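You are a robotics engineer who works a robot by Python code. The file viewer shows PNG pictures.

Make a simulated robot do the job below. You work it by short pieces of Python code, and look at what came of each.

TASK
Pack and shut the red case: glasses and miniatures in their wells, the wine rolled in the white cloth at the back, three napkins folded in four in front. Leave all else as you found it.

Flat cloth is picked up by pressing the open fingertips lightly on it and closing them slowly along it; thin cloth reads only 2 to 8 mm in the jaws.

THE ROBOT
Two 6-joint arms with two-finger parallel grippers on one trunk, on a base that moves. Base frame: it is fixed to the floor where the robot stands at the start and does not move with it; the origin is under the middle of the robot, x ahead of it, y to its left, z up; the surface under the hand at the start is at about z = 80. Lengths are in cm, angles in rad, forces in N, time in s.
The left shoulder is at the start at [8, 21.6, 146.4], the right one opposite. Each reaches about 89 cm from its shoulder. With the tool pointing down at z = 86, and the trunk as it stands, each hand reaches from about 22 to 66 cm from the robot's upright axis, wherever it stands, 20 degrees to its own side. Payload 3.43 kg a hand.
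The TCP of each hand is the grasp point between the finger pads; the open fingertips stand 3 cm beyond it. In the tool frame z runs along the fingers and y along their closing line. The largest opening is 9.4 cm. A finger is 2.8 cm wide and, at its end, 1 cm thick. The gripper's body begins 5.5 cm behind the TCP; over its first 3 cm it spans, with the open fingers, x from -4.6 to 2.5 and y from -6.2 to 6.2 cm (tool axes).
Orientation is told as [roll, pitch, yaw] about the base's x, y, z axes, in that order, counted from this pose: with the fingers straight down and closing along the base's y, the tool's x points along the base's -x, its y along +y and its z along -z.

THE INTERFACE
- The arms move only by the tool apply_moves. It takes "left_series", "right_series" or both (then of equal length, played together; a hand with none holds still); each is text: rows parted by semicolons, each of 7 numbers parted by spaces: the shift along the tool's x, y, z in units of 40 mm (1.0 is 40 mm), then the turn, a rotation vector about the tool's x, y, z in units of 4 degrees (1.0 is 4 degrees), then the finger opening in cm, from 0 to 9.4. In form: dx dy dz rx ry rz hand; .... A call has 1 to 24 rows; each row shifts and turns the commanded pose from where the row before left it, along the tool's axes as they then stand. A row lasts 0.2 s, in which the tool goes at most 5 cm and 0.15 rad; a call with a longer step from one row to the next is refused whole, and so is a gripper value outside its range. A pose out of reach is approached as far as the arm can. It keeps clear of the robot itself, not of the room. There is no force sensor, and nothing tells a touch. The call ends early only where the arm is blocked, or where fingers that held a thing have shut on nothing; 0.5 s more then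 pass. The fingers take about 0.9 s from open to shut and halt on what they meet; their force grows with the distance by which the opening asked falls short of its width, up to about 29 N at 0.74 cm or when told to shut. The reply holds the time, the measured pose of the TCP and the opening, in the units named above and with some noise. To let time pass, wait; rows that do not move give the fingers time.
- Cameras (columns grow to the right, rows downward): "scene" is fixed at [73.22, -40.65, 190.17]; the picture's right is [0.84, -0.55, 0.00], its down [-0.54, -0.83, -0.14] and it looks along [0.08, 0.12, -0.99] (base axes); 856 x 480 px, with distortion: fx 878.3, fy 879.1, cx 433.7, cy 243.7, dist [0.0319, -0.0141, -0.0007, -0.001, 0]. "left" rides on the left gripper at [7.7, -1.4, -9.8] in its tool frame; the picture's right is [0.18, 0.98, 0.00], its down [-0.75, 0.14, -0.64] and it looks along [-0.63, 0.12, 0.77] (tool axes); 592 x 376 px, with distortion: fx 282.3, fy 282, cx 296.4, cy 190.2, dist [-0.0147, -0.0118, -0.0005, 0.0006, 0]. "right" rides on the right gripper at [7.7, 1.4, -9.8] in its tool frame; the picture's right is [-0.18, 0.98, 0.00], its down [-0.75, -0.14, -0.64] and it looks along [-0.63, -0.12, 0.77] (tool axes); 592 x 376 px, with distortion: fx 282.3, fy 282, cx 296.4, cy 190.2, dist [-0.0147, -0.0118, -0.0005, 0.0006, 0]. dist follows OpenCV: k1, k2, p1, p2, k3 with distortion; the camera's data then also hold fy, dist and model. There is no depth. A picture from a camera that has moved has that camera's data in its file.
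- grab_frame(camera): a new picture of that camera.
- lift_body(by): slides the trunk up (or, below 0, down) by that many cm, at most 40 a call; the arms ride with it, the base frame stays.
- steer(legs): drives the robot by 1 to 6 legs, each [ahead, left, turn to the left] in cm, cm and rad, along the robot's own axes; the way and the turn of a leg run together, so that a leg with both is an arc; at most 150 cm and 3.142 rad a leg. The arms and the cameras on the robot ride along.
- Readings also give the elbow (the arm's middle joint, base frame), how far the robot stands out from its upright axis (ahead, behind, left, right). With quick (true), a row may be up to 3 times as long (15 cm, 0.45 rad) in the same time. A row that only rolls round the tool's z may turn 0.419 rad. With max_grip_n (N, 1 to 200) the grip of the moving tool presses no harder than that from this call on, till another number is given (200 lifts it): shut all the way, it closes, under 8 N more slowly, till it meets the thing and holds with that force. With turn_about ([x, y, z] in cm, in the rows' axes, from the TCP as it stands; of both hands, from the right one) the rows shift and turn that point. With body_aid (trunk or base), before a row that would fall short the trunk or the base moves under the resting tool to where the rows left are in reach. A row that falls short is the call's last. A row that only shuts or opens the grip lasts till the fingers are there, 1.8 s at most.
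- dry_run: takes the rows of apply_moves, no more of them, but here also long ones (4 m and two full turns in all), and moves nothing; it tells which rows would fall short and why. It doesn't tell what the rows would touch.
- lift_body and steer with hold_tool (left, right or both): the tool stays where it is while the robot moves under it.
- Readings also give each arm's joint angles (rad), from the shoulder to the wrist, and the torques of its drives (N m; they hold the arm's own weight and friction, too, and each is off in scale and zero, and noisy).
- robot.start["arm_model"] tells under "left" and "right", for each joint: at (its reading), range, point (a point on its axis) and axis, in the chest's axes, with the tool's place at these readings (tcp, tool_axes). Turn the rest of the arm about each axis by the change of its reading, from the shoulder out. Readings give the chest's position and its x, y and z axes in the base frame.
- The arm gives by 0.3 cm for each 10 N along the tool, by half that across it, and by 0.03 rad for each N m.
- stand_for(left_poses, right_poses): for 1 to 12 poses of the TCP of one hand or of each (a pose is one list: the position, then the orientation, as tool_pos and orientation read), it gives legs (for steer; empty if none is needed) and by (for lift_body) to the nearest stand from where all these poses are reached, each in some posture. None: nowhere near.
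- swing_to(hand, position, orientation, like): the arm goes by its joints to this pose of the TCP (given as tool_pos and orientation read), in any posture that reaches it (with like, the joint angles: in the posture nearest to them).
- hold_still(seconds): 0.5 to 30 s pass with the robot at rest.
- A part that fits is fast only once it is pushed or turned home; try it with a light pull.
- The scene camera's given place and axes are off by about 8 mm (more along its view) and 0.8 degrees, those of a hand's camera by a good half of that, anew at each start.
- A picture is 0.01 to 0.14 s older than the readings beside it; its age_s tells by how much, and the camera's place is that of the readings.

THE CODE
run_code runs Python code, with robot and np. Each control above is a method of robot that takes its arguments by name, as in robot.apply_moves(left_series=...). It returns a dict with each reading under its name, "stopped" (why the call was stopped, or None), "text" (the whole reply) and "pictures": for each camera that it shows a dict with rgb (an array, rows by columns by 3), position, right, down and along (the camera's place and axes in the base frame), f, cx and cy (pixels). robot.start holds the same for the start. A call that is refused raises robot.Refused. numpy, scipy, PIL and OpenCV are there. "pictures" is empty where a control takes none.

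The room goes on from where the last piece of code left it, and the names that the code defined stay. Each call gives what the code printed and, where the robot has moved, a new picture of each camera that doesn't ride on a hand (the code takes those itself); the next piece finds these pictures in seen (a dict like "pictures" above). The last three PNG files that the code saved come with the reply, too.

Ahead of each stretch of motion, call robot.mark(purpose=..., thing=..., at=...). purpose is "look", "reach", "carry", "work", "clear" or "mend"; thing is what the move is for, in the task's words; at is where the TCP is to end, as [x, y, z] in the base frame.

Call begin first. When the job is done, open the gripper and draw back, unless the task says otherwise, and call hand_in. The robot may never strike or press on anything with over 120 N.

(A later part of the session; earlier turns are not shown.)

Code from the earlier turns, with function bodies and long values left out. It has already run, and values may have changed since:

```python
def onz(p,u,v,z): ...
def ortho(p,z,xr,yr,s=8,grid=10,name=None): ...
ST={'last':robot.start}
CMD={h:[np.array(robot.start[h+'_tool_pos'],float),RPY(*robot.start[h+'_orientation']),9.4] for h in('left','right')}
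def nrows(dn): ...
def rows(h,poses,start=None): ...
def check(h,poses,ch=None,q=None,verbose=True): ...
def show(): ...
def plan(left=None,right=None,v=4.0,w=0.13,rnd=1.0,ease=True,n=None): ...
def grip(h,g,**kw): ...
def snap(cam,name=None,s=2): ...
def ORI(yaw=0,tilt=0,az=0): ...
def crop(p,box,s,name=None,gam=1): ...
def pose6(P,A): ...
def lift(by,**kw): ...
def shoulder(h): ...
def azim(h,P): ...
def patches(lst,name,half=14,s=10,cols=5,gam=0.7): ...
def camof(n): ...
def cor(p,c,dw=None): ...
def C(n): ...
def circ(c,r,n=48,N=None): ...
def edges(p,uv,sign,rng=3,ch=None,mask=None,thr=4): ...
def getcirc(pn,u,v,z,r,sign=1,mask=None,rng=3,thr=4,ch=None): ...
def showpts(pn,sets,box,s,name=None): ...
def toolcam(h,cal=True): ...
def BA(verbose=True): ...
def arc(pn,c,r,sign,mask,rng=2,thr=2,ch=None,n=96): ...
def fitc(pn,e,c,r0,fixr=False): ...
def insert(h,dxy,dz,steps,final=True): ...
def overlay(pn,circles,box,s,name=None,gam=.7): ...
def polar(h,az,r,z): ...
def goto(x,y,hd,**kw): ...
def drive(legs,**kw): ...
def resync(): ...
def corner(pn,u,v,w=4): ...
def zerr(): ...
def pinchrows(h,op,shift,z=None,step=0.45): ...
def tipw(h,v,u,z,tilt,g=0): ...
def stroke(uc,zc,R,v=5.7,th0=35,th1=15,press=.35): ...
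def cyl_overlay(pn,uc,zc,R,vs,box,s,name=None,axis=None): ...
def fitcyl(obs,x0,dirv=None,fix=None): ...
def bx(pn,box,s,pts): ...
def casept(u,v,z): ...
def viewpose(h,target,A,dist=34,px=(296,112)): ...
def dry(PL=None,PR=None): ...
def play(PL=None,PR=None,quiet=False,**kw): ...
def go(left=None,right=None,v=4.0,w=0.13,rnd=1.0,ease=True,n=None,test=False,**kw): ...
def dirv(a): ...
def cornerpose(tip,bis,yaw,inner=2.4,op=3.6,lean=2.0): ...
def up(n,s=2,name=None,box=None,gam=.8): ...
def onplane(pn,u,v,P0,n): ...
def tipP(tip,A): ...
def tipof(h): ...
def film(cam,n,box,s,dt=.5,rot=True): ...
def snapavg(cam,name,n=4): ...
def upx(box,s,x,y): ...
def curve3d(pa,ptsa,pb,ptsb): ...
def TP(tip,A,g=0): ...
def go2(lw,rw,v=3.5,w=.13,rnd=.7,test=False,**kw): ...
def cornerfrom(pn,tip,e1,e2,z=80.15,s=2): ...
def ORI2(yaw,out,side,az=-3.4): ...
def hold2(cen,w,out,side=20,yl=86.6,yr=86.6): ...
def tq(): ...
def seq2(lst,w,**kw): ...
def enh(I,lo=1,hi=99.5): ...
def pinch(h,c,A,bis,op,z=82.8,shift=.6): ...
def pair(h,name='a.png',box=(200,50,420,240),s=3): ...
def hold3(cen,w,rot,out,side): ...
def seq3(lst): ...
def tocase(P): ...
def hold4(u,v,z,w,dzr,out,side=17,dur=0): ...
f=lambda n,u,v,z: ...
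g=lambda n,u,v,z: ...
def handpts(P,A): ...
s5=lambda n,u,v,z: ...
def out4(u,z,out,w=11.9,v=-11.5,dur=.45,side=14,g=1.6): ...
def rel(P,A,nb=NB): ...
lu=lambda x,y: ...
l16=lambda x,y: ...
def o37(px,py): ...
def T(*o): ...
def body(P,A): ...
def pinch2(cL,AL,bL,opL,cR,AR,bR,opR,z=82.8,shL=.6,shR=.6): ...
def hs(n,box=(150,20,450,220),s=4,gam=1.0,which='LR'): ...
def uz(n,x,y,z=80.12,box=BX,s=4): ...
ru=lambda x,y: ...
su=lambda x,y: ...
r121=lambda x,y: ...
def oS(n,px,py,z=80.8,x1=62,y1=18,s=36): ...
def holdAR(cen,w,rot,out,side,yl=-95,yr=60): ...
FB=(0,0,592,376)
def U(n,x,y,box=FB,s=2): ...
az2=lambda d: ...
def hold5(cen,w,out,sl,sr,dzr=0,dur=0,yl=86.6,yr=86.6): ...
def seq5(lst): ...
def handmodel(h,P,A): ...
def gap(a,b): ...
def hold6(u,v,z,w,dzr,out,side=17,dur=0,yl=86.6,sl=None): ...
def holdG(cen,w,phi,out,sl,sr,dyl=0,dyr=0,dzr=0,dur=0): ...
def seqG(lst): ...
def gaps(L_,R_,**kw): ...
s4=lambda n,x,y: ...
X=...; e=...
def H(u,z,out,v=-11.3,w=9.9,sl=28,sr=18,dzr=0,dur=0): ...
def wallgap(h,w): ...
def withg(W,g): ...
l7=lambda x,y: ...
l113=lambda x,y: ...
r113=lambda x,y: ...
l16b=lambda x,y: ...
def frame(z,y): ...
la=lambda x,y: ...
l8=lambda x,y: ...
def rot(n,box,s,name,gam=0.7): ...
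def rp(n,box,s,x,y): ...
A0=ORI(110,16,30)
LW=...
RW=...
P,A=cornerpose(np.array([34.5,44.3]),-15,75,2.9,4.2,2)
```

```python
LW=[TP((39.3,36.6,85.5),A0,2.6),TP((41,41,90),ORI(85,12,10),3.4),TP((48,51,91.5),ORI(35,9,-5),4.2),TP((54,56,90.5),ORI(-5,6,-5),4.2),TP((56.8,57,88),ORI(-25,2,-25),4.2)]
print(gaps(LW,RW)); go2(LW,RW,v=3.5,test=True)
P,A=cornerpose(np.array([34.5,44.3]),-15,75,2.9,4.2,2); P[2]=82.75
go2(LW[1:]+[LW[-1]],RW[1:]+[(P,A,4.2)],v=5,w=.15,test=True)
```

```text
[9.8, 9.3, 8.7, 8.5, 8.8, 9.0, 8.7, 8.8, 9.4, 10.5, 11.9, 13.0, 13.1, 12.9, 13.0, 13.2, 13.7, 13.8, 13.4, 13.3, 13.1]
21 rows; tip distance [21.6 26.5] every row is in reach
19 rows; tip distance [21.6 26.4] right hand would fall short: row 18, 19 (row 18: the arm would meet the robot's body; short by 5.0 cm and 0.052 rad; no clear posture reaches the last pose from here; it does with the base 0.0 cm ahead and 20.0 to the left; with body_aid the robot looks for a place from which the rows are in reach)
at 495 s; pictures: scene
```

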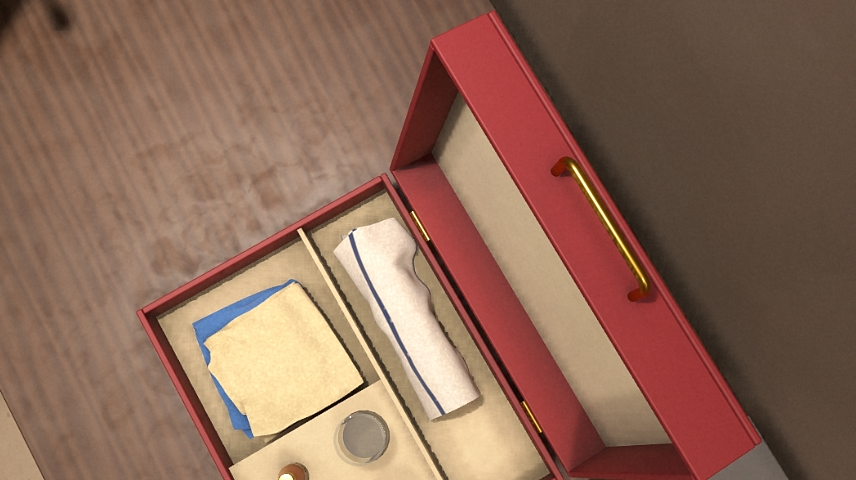

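```python
RW=[TP((59,32,96),ORI2(99,8,9,0),4.4),TP((58,29,96),ORI2(96,8,9,0),4.4),TP((53,27,95),ORI2(92,8,8,0),4.2),TP((47,31,93),ORI2(87,7,6,0),4.2),TP((43.5,36,91),ORI2(82,4,6,0),4.2)]
if go2(LW,RW,v=3.5,test=True):
    robot.mark(purpose='reach',thing='purple napkin: let go of the hem, hands to its two left corners',at=[56.8,57,91])
    P,A,_=CMD['left']; play([(P,A,1.6)],None,quiet=True)
    go2(LW,RW,v=3.5)
    hs(160,box=FB,s=2,gam=0.8)
```

```text
21 rows; tip distance [21.2 25.7] every row is in reach
21 rows; tip distance [21.2 25.7] every row is in reach
left [56.7  57.14 91.  ] [ -0.1  -1.8 -24.9] g 4.08 err [-0.01  0.1   0.  ] 0.005 q [0.031, 0.01, 0.0, 1.932, 0.016, -1.915, -0.456]
right [43.25 35.81 93.87] [-3.2 -6.3 82.4] g 4.36 err [-0.04  0.12 -0.11] 0.003 q [-0.778, -0.126, 0.0, 2.164, 0.024, -1.916, -0.651]
t 500.0 base [13.03, 34.95, -0.001] chest [13.06, 34.99, 139.65] stopped None
at 500 s; pictures: scene, a.png, b.png
```

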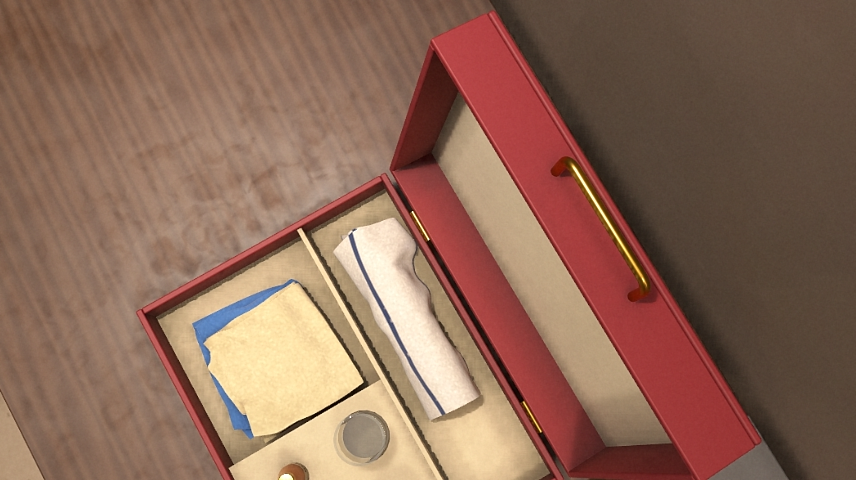

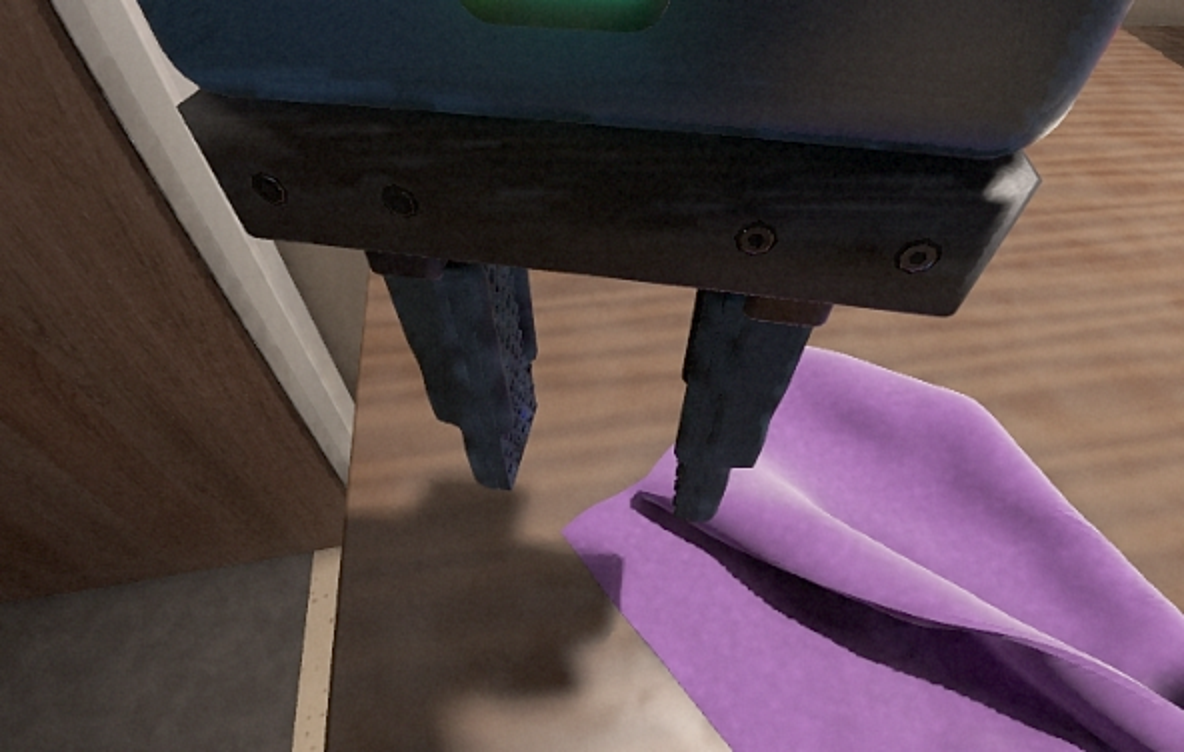

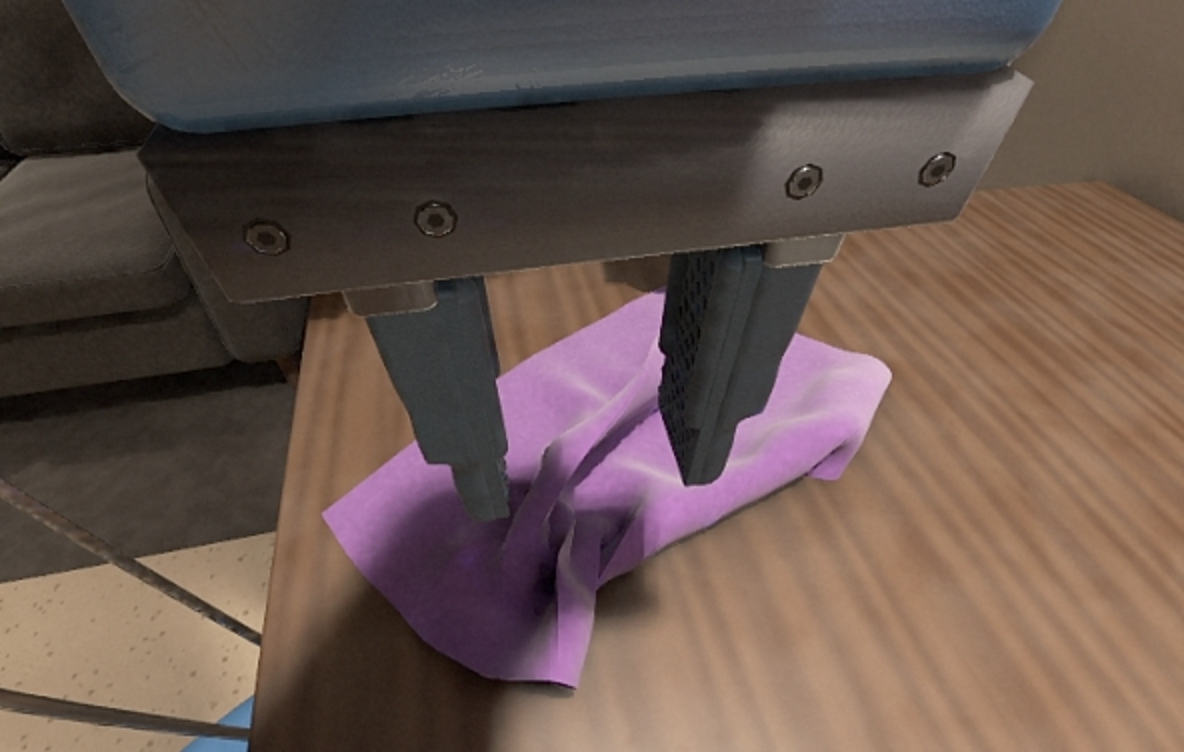

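```python
ortho(C('L160'),80.12,(44,68),(44,64),s=40,grid=2,name='a.png')
ortho(C('R160'),80.12,(28,52),(32,56),s=36,grid=2,name='b.png')
rot('L160',(260,200,440,340),6,'c.png',0.7)
for x,y in [(562,532),(620,608),(730,750),(595,507),(635,485),(632,500)]: print(np.round(onz(*U('L160',x,y),80.12),1))
for x,y in [(323,514),(413,442),(360,573),(420,635)]: print(np.round(onz(*U('R160',x,y),80.12),1))
```

```text
[58.6 57.9 80.1]
[55.3 56.6 80.1]
[50.3 54.5 80.1]
[59.4 56.4 80.1]
[59.9 54.5 80.1]
[59.3 54.9 80.1]
[33.9 44.3 80.1]
[38.2 47.4 80.1]
[35.4 40.9 80.1]
[37.4 37.5 80.1]
at 500 s; pictures: a.png, b.png, c.png
```

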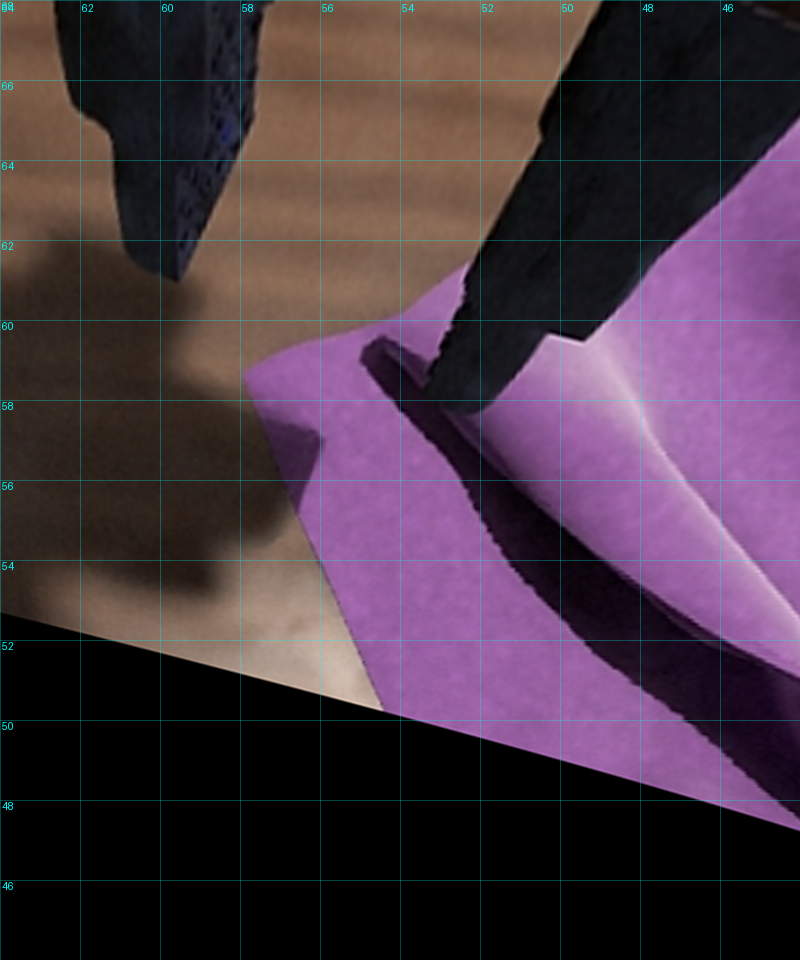

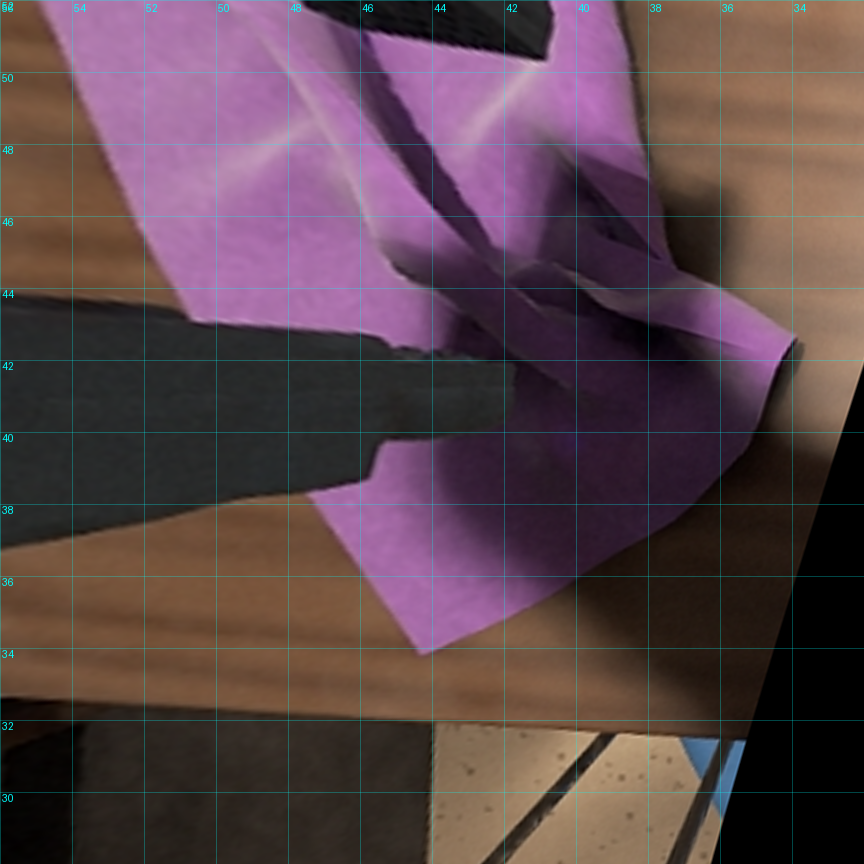

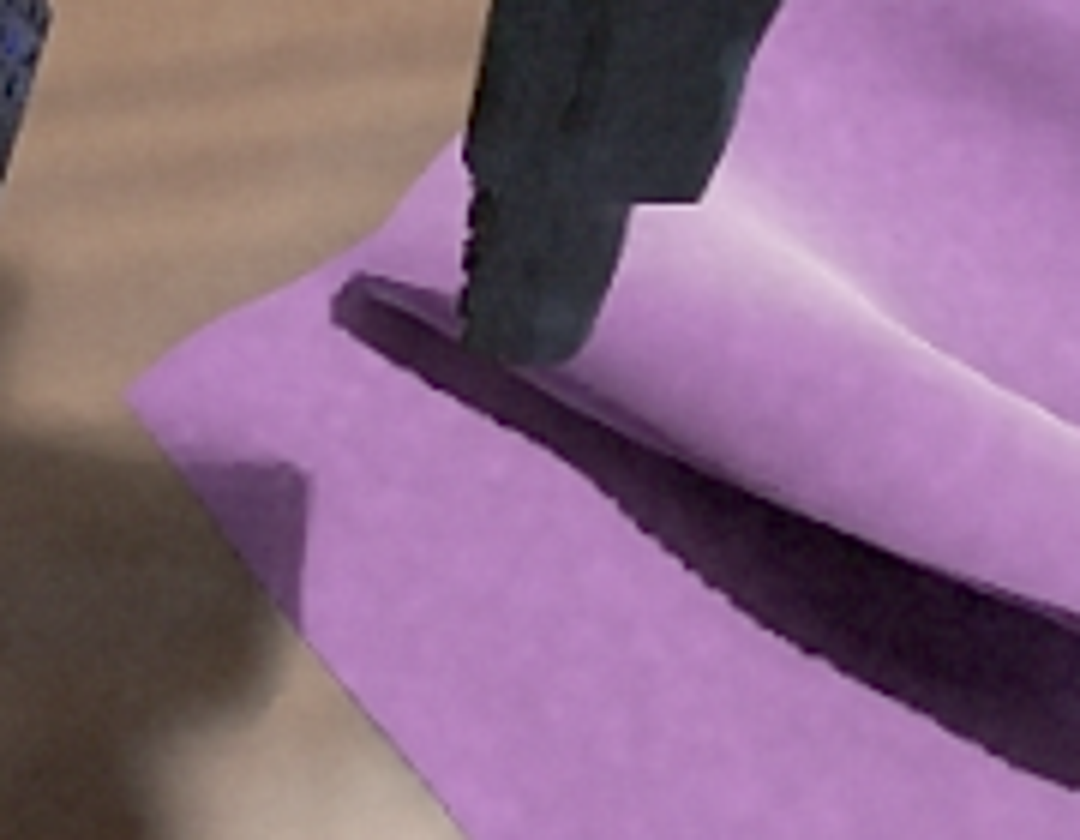

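```python
ortho(C('L158'),0,(-90,60),(20,190),s=5,grid=20,name='a.png')
ortho(C('R160'),0,(-90,60),(20,190),s=5,grid=20,name='b.png')
print(ST['last']['text'])
PQ,AQ=cornerpose(np.array([58.6,57.9]),234,-36,2.9,4.2,2); PQ[2]=82.75
PM,AM=cornerpose(np.array([33.9,44.3]),-15,75,3.0,3.9,2); PM[2]=82.75
for nb in [(7,35,0),(6,36,0),(8,38,0)]:
    a=rel(PQ,AQ,nb); b=rel(PM,AM,nb); b0=rel(PM+[0,0,5],AM,nb); a0=rel(PQ+[0,0,3],AQ,nb)
    go2([(a0[0],a0[1],4.2),(a[0],a[1],4.2)],[(b0[0],b0[1],4.2),(b[0],b[1],4.2)],test=True)
```

```text
clock: 500.0
left_tool_pos: [56.7, 57.14, 91.0]
left_orientation: [-0.002, -0.031, -0.435]
left_grip_width: 4.08
left_joint angles: [0.031, 0.01, 0.0, 1.932, 0.016, -1.915, -0.456]
left_joint torques: [2.78, 9.43, 1.0, 6.02, 0.46, 0.24, 0.25]
left_elbow: [25.2, 56.6, 103.5]
right_tool_pos: [43.25, 35.81, 93.87]
right_orientation: [-0.056, -0.11, 1.438]
right_grip_width: 4.36
right_joint angles: [-0.778, -0.126, 0.0, 2.164, 0.024, -1.916, -0.651]
right_joint torques: [-0.71, 6.41, -0.54, 7.02, 0.34, -0.03, 0.0]
right_elbow: [20.3, 12.8, 103.2]
left joints allow a turn about the tool's z of: [2.443, -3.316]
right joints allow a turn about the tool's z of: [3.665, -2.269]
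trunk travel left (down, up): [-72.8, 11.2]
robot x, y, heading: [13.03, 34.95, -0.001]
stands out: [48.0, 40.0, 35.0, 34.0]
chest position: [13.06, 34.99, 139.65]
chest axes: [[1.0, -0.005, -0.0002], [0.005, 1.0, 0.0001], [0.0002, -0.0001, 1.0]]
6 rows; tip distance [24.9 26.7] every row is in reach
6 rows; tip distance [24.9 26.7] every row is in reach
5 rows; tip distance [24.9 26.7] every row is in reach
at 500 s; pictures: scene, a.png, b.png
```

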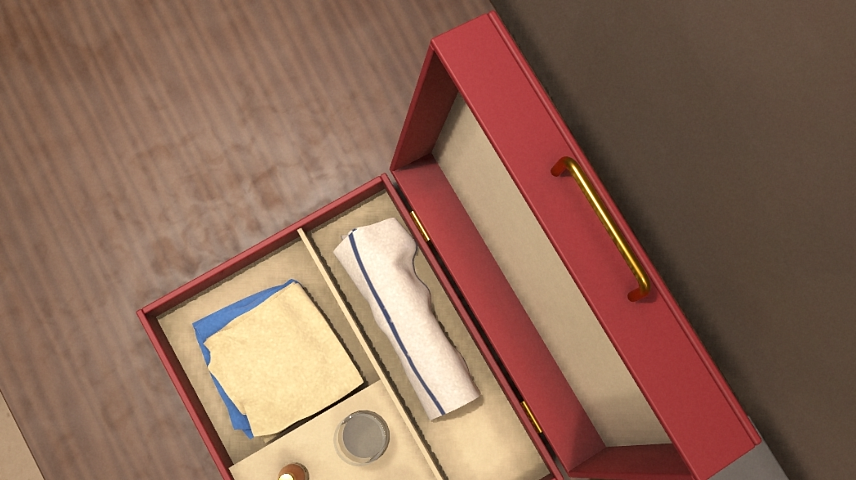

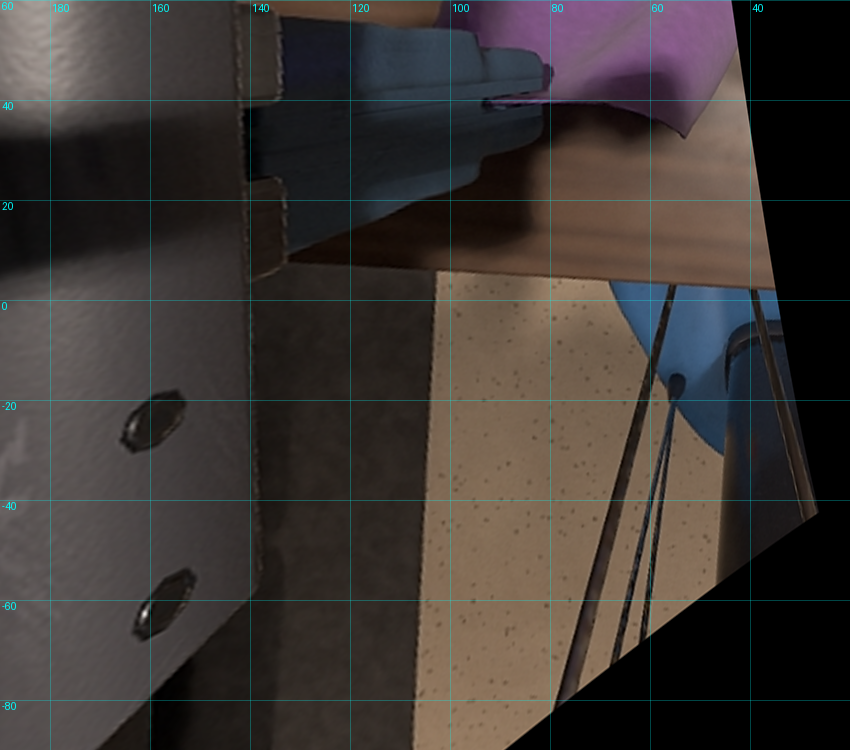

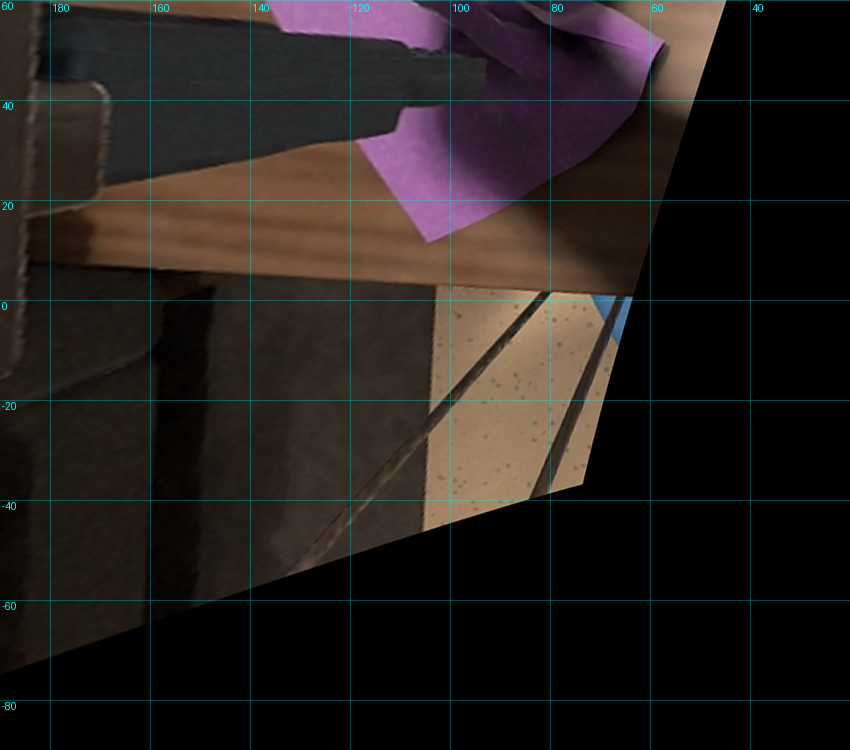

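```python
robot.mark(purpose='reach',thing='purple napkin: step back so that both corners are in reach',at=[37.3,36.3,93.9])
goto(7,35.5,0,hold_tool='left'); resync(); show()
hs(161,box=FB,s=2,gam=0.8)
```

```text
left [56.81 57.09 90.97] [ -0.1  -1.8 -24.8] g 4.08 err [ 0.1   0.05 -0.03] 0.005 q [0.01, 0.171, 0.0, 1.735, 0.016, -1.878, -0.433]
right [37.33 36.43 93.85] [-3.1 -6.4 82.4] g 4.36 err [ 0.16 -0.33  0.  ] 0.0 q [-0.777, -0.127, 0.0, 2.164, 0.026, -1.916, -0.654]
t 501.9 base [6.91, 35.86, -0.008] chest [7.17, 35.63, 139.65] stopped None
left [56.81 57.09 90.97] [ -0.1  -1.8 -24.8] g 4.08 err [ 0.    0.   -0.03] 0.005 q [0.01, 0.171, 0.0, 1.735, 0.016, -1.878, -0.433]
right [37.33 36.43 93.85] [-3.1 -6.4 82.4] g 4.36 err [0. 0. 0.] 0.0 q [-0.777, -0.127, 0.0, 2.164, 0.026, -1.916, -0.654]
t 501.9 base [6.91, 35.86, -0.008] chest [7.17, 35.63, 139.65] stopped None
at 502 s; pictures: scene, a.png, b.png
```

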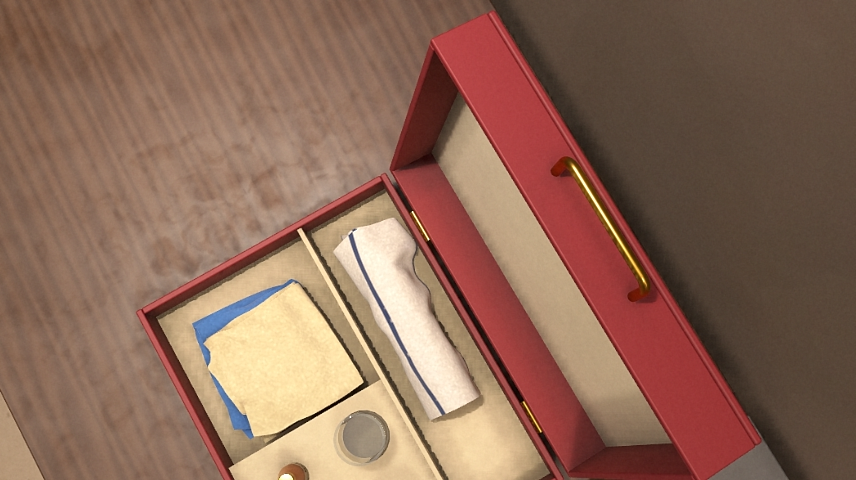

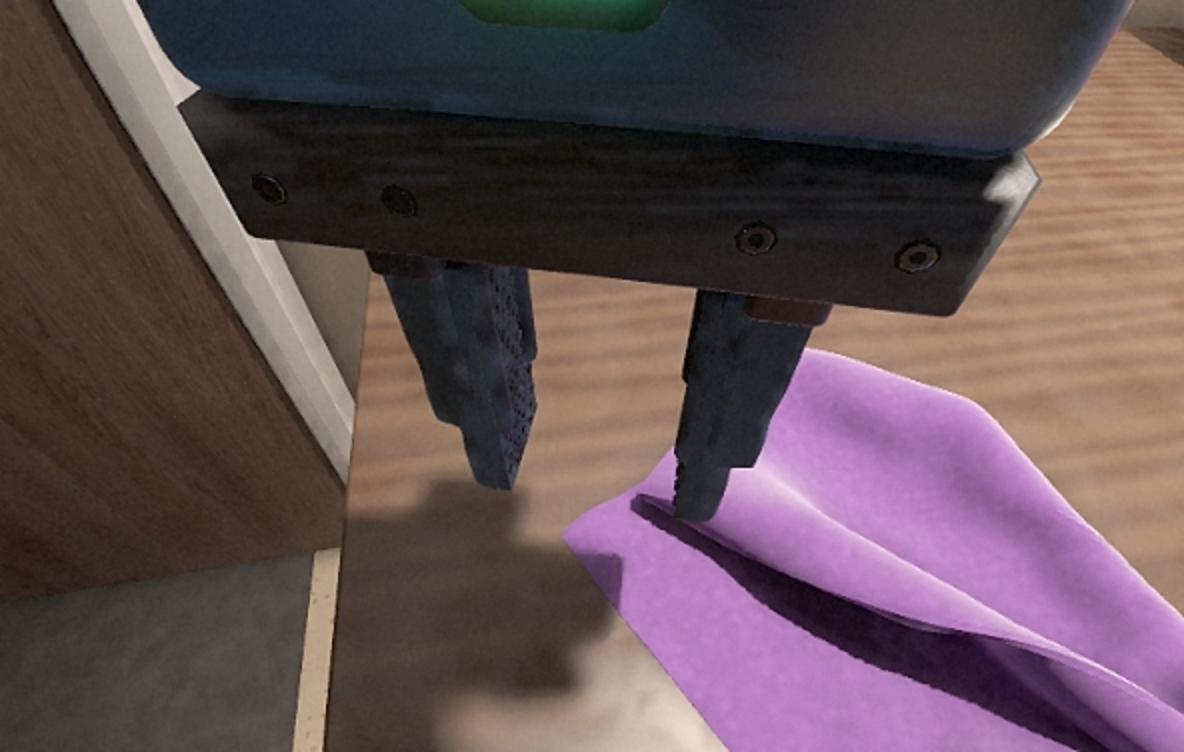

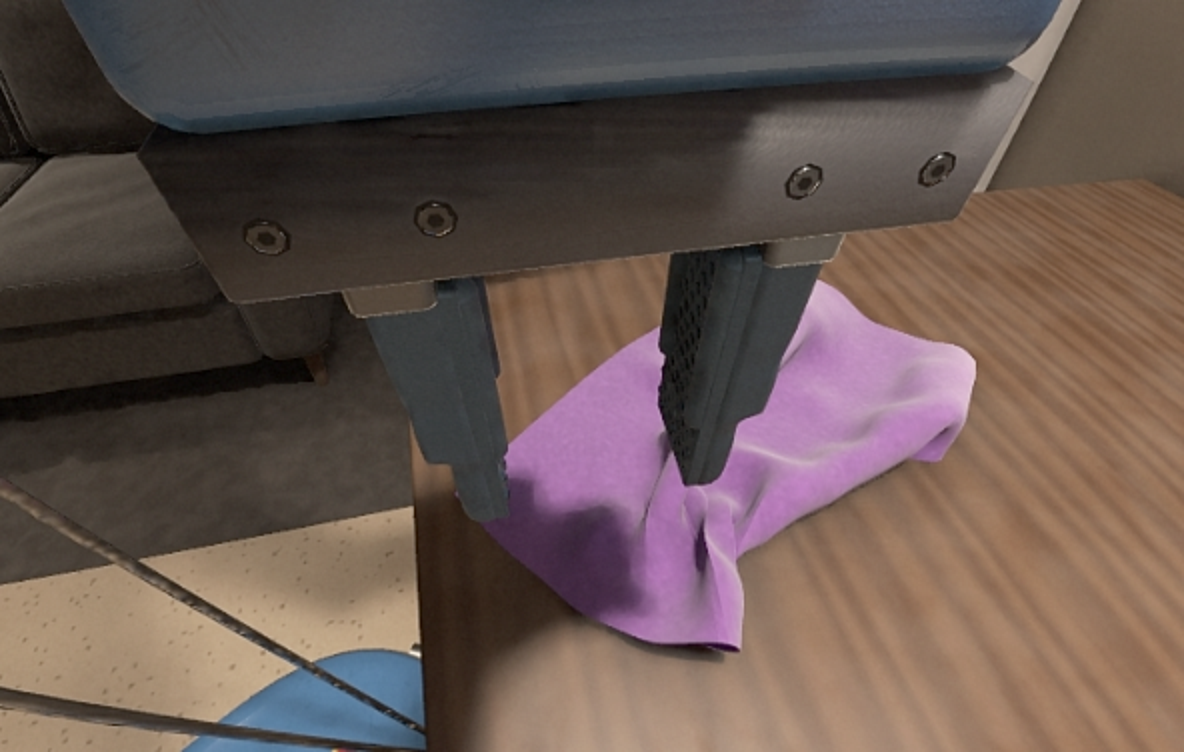

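```python
Qp=onz(*U('L161',563,535),80.12); Mp=onz(*U('R161',455,494),80.12); print(Qp,Mp)
assert np.linalg.norm(Mp[:2]-[33.9,44.3])<0.7 and np.linalg.norm(Qp[:2]-[58.6,57.9])<0.7
Mp=(Mp[:2]+[33.9,44.3])/2
PQ,AQ=cornerpose(Qp,234,-36,2.9,4.2,2); PM,AM=cornerpose(Mp,-15,75,3.0,4.0,2)
def atz(P,z): return np.r_[P[:2],z]
robot.mark(purpose='reach',thing='purple napkin: two corners',at=[float(PQ[0]),float(PQ[1]),82.75])
go2([(atz(PQ,86.5)-dirv(234)*0.5,AQ,4.2),(atz(PQ,83.8),AQ,4.2)],[(atz(PM,87),AM,4.0),(atz(PM,83.8),AM,4.0)],v=3,quiet=True)
go2([(atz(PQ,82.75),AQ,4.2)],[(atz(PM,82.75),AM,4.0)],v=.5)
hs(162,gam=0.7)
```

```text
[58.59448395 57.85631255 80.12      ] [33.77222233 44.2500455  80.12      ]
6 rows; tip distance [26.8 27.9] every row is in reach
4 rows; tip distance [26.8 26.8] every row is in reach
left [58.1  57.3  83.08] [ -1.7   0.  -35.9] g 4.08 err [-0.09  0.01  0.33] 0.005 q [0.021, 0.22, 0.0, 1.417, 0.024, -1.656, -0.641]
right [34.6  44.04 83.11] [-2.2 -0.2 75. ] g 4.02 err [-0.1  -0.    0.36] 0.005 q [-1.014, 0.0, 0.0, 1.691, -0.035, -1.676, -0.304]
t 504.4 base [6.91, 35.86, -0.008] chest [6.9, 35.56, 139.68] stopped None
at 504 s; pictures: scene, a.png, b.png
```

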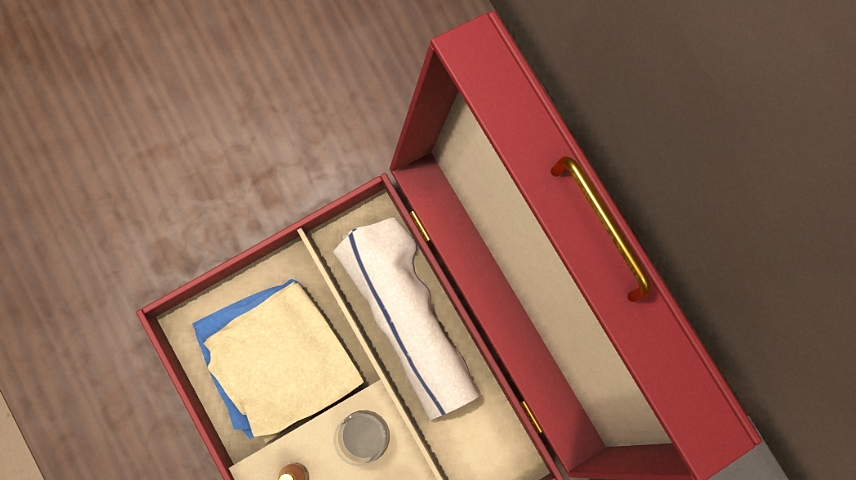

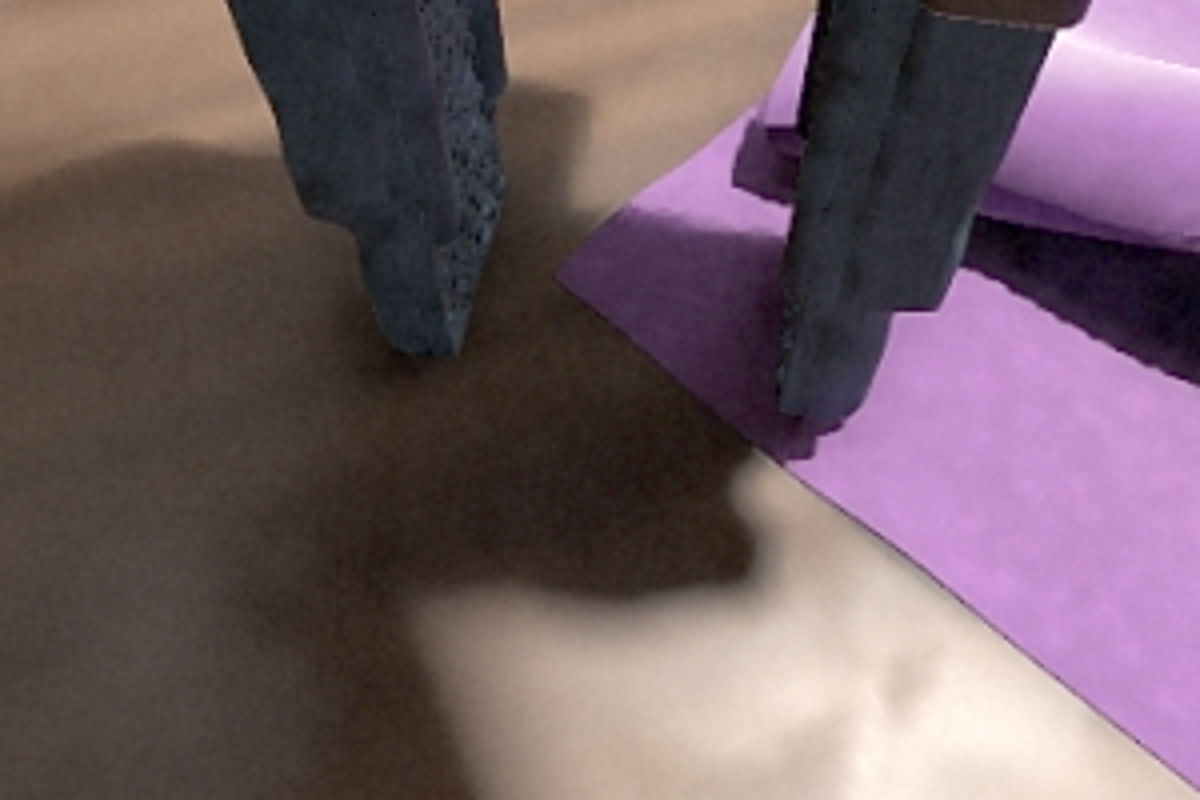

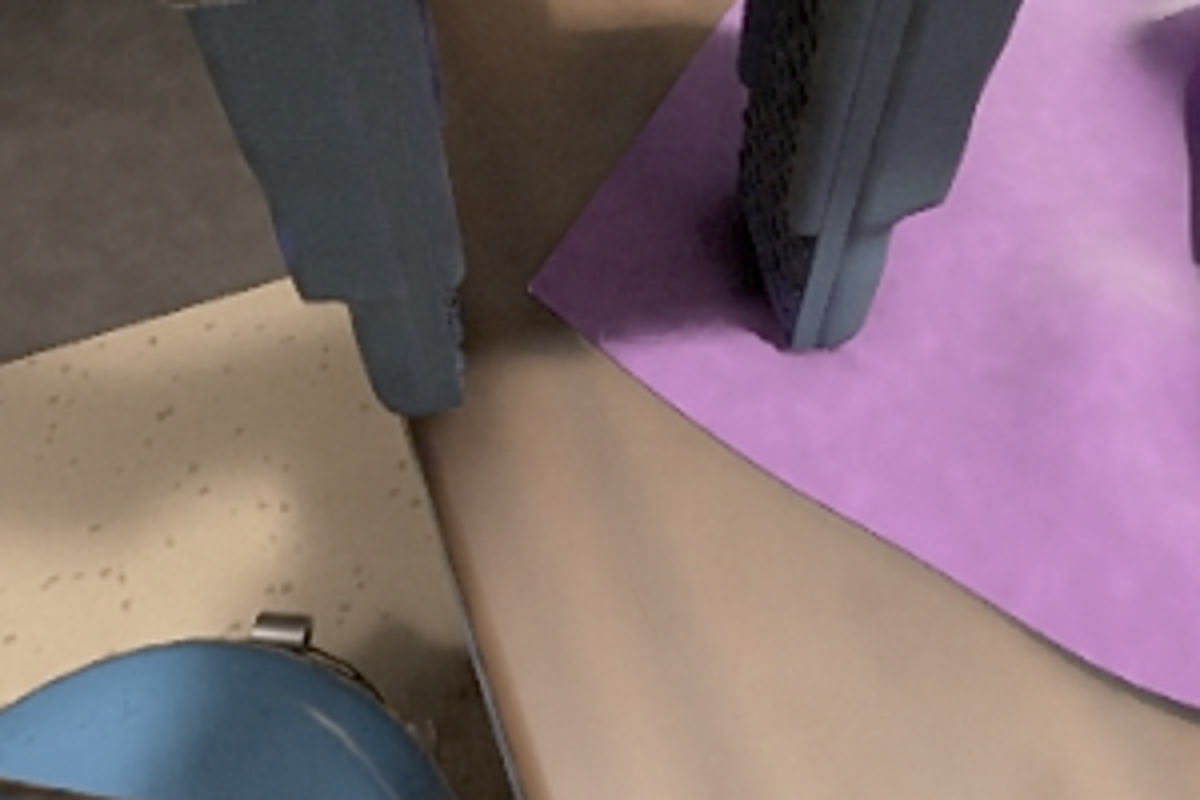

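```python
PLr=pinchrows('left',4.2,dirv(234)*1.0,82.68); PRr=pinchrows('right',4.0,dirv(-15)*1.0,82.68)
while len(PRr)<len(PLr): PRr.append(PRr[-1])
play(PLr,PRr)
hs(163,gam=0.7)
```

```text
left [57.57 56.56 83.11] [ -2.   -0.1 -35.8] g 0.18 err [-0.03  0.08  0.43] 0.004 q [0.005, 0.202, 0.0, 1.442, 0.03, -1.663, -0.623]
right [35.58 43.85 83.11] [-2.1 -0.1 74.9] g 0.2 err [-0.09  0.07  0.43] 0.004 q [-0.988, 0.01, 0.0, 1.681, -0.033, -1.677, -0.328]
t 507.0 base [6.91, 35.86, -0.008] chest [6.93, 35.62, 139.65] stopped None
at 507 s; pictures: scene, a.png, b.png
```

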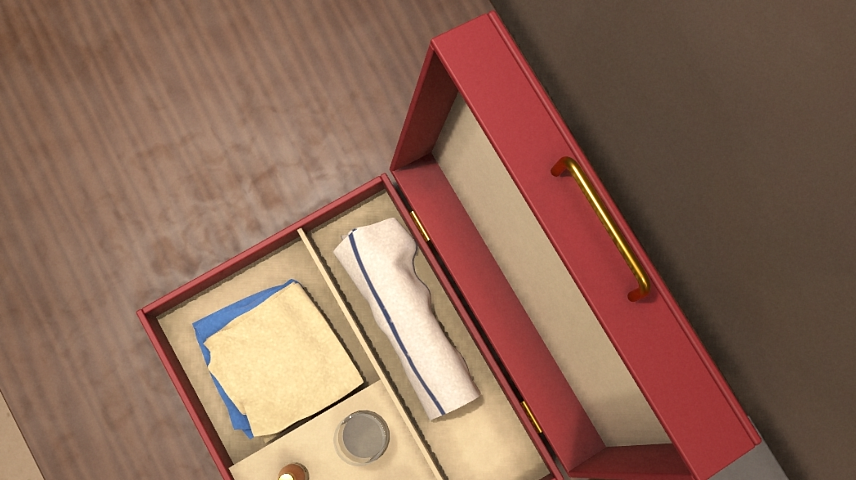

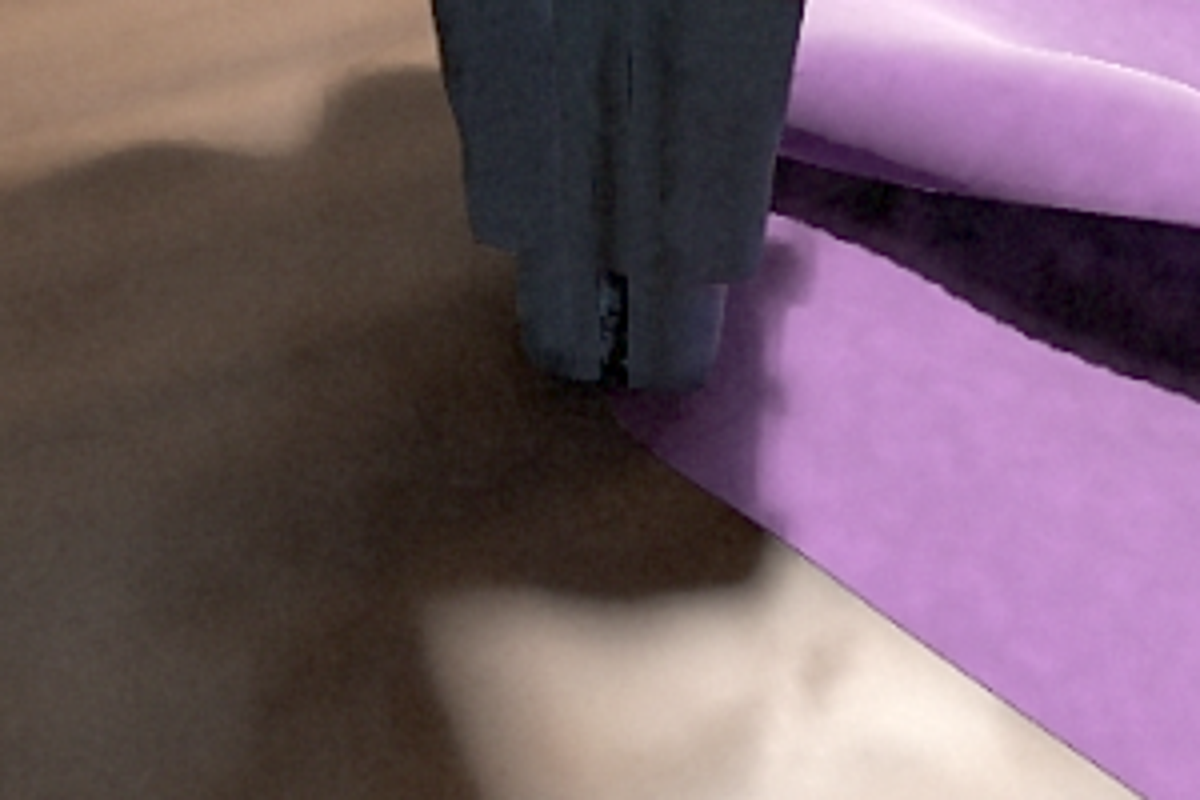

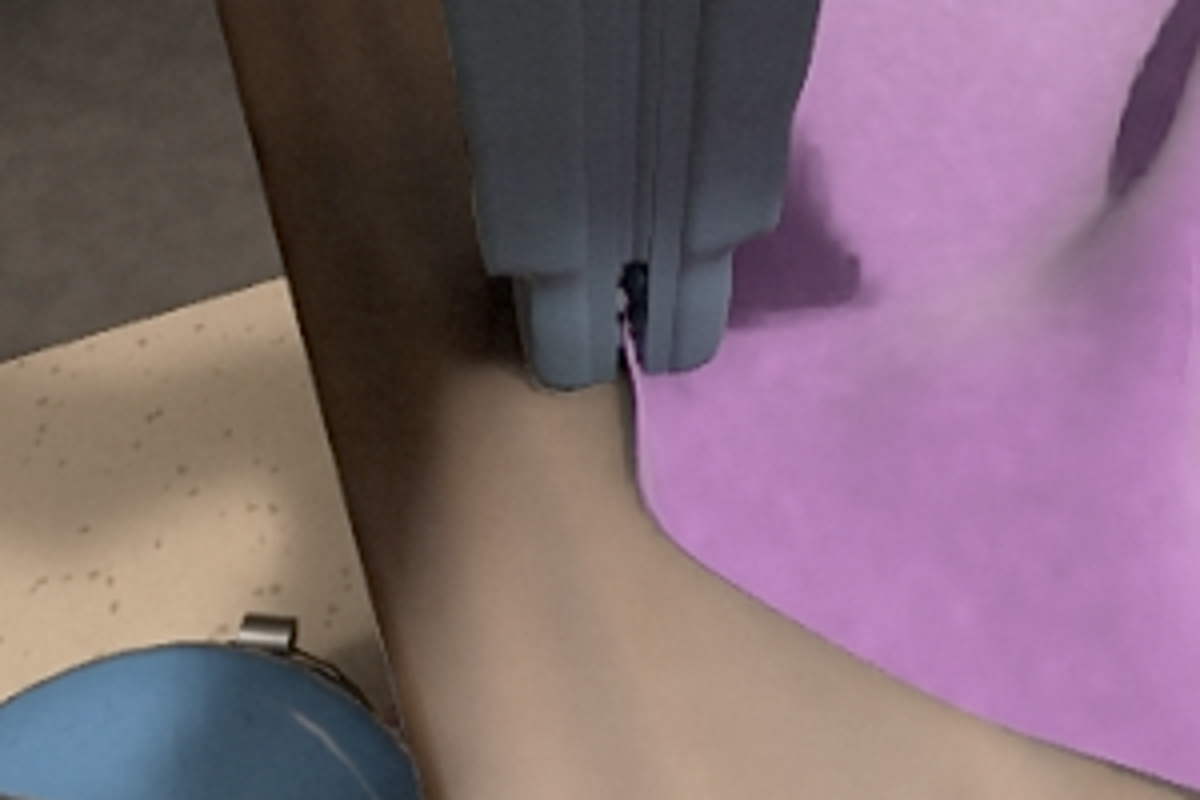

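```python
print(tipof('left'),tipof('right'))
```

```text
[57.51344012 56.47135783 80.11184331] [35.68869915 43.82685211 80.11205926]
at 507 s; pictures: none, as the robot has not moved
```

```python
SEQ=[((49,49.7,93),25.3,42,4,8,8,-40,33),((55,49,101),25.5,62,14,17,16,-18,17),((61,48.5,108),25.7,80,23,25,22,-4,5),((64,48.5,113.5),26,89.6,31,28,25,0,0)]
LW,RW=seqG(SEQ)
dn=lambda W:[(P-[0,0,8],A,g) for P,A,g in W]
print([gap(a,b) for a,b in zip(LW,RW)])
go2(dn(LW),dn(RW),v=3.5,test=True)
```

```text
[12.4, 15.6, 19.5, 21.6]
19 rows; tip distance [25. 26.] every row is in reach
at 507 s; pictures: scene
```

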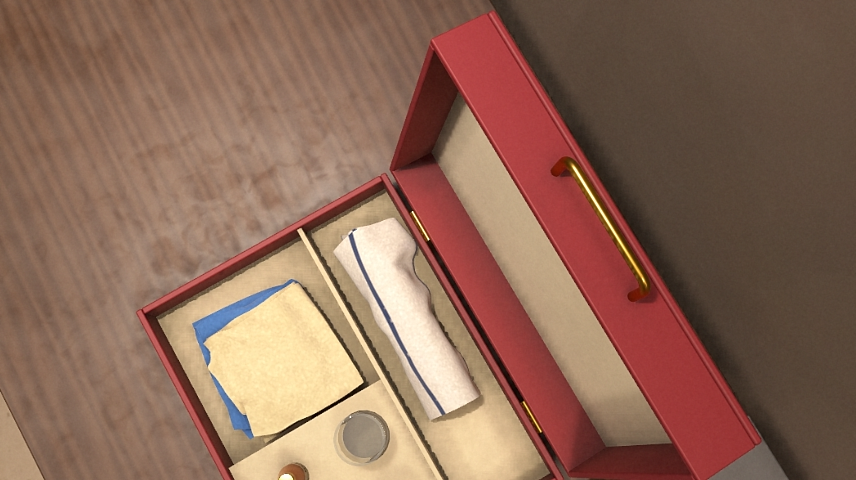

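```python
robot.mark(purpose='carry',thing='purple napkin: lift by two corners so it hangs open',at=[64,48.5,113.5])
go2(dn(LW),dn(RW),v=3.5,quiet=True)
lift(8)
hs(164,box=FB,s=2,gam=0.8)
```

```text
19 rows; tip distance [25. 26.] every row is in reach
left [ 62.68  62.95 115.64] [-34.4  25.5  73.8] g 0.18 err [0. 0. 0.] 0.0 q [0.4, 0.304, 0.0, 1.934, 0.719, -1.864, 1.382]
right [ 62.4   34.39 115.92] [-33.4 -19.8 102.8] g 0.2 err [0. 0. 0.] 0.0 q [-0.318, 0.276, 0.0, 2.019, 0.237, -1.662, -1.278]
t 512.8 base [6.9, 35.86, -0.008] chest [7.05, 35.63, 147.65] stopped None
at 513 s; pictures: scene, a.png, b.png
```

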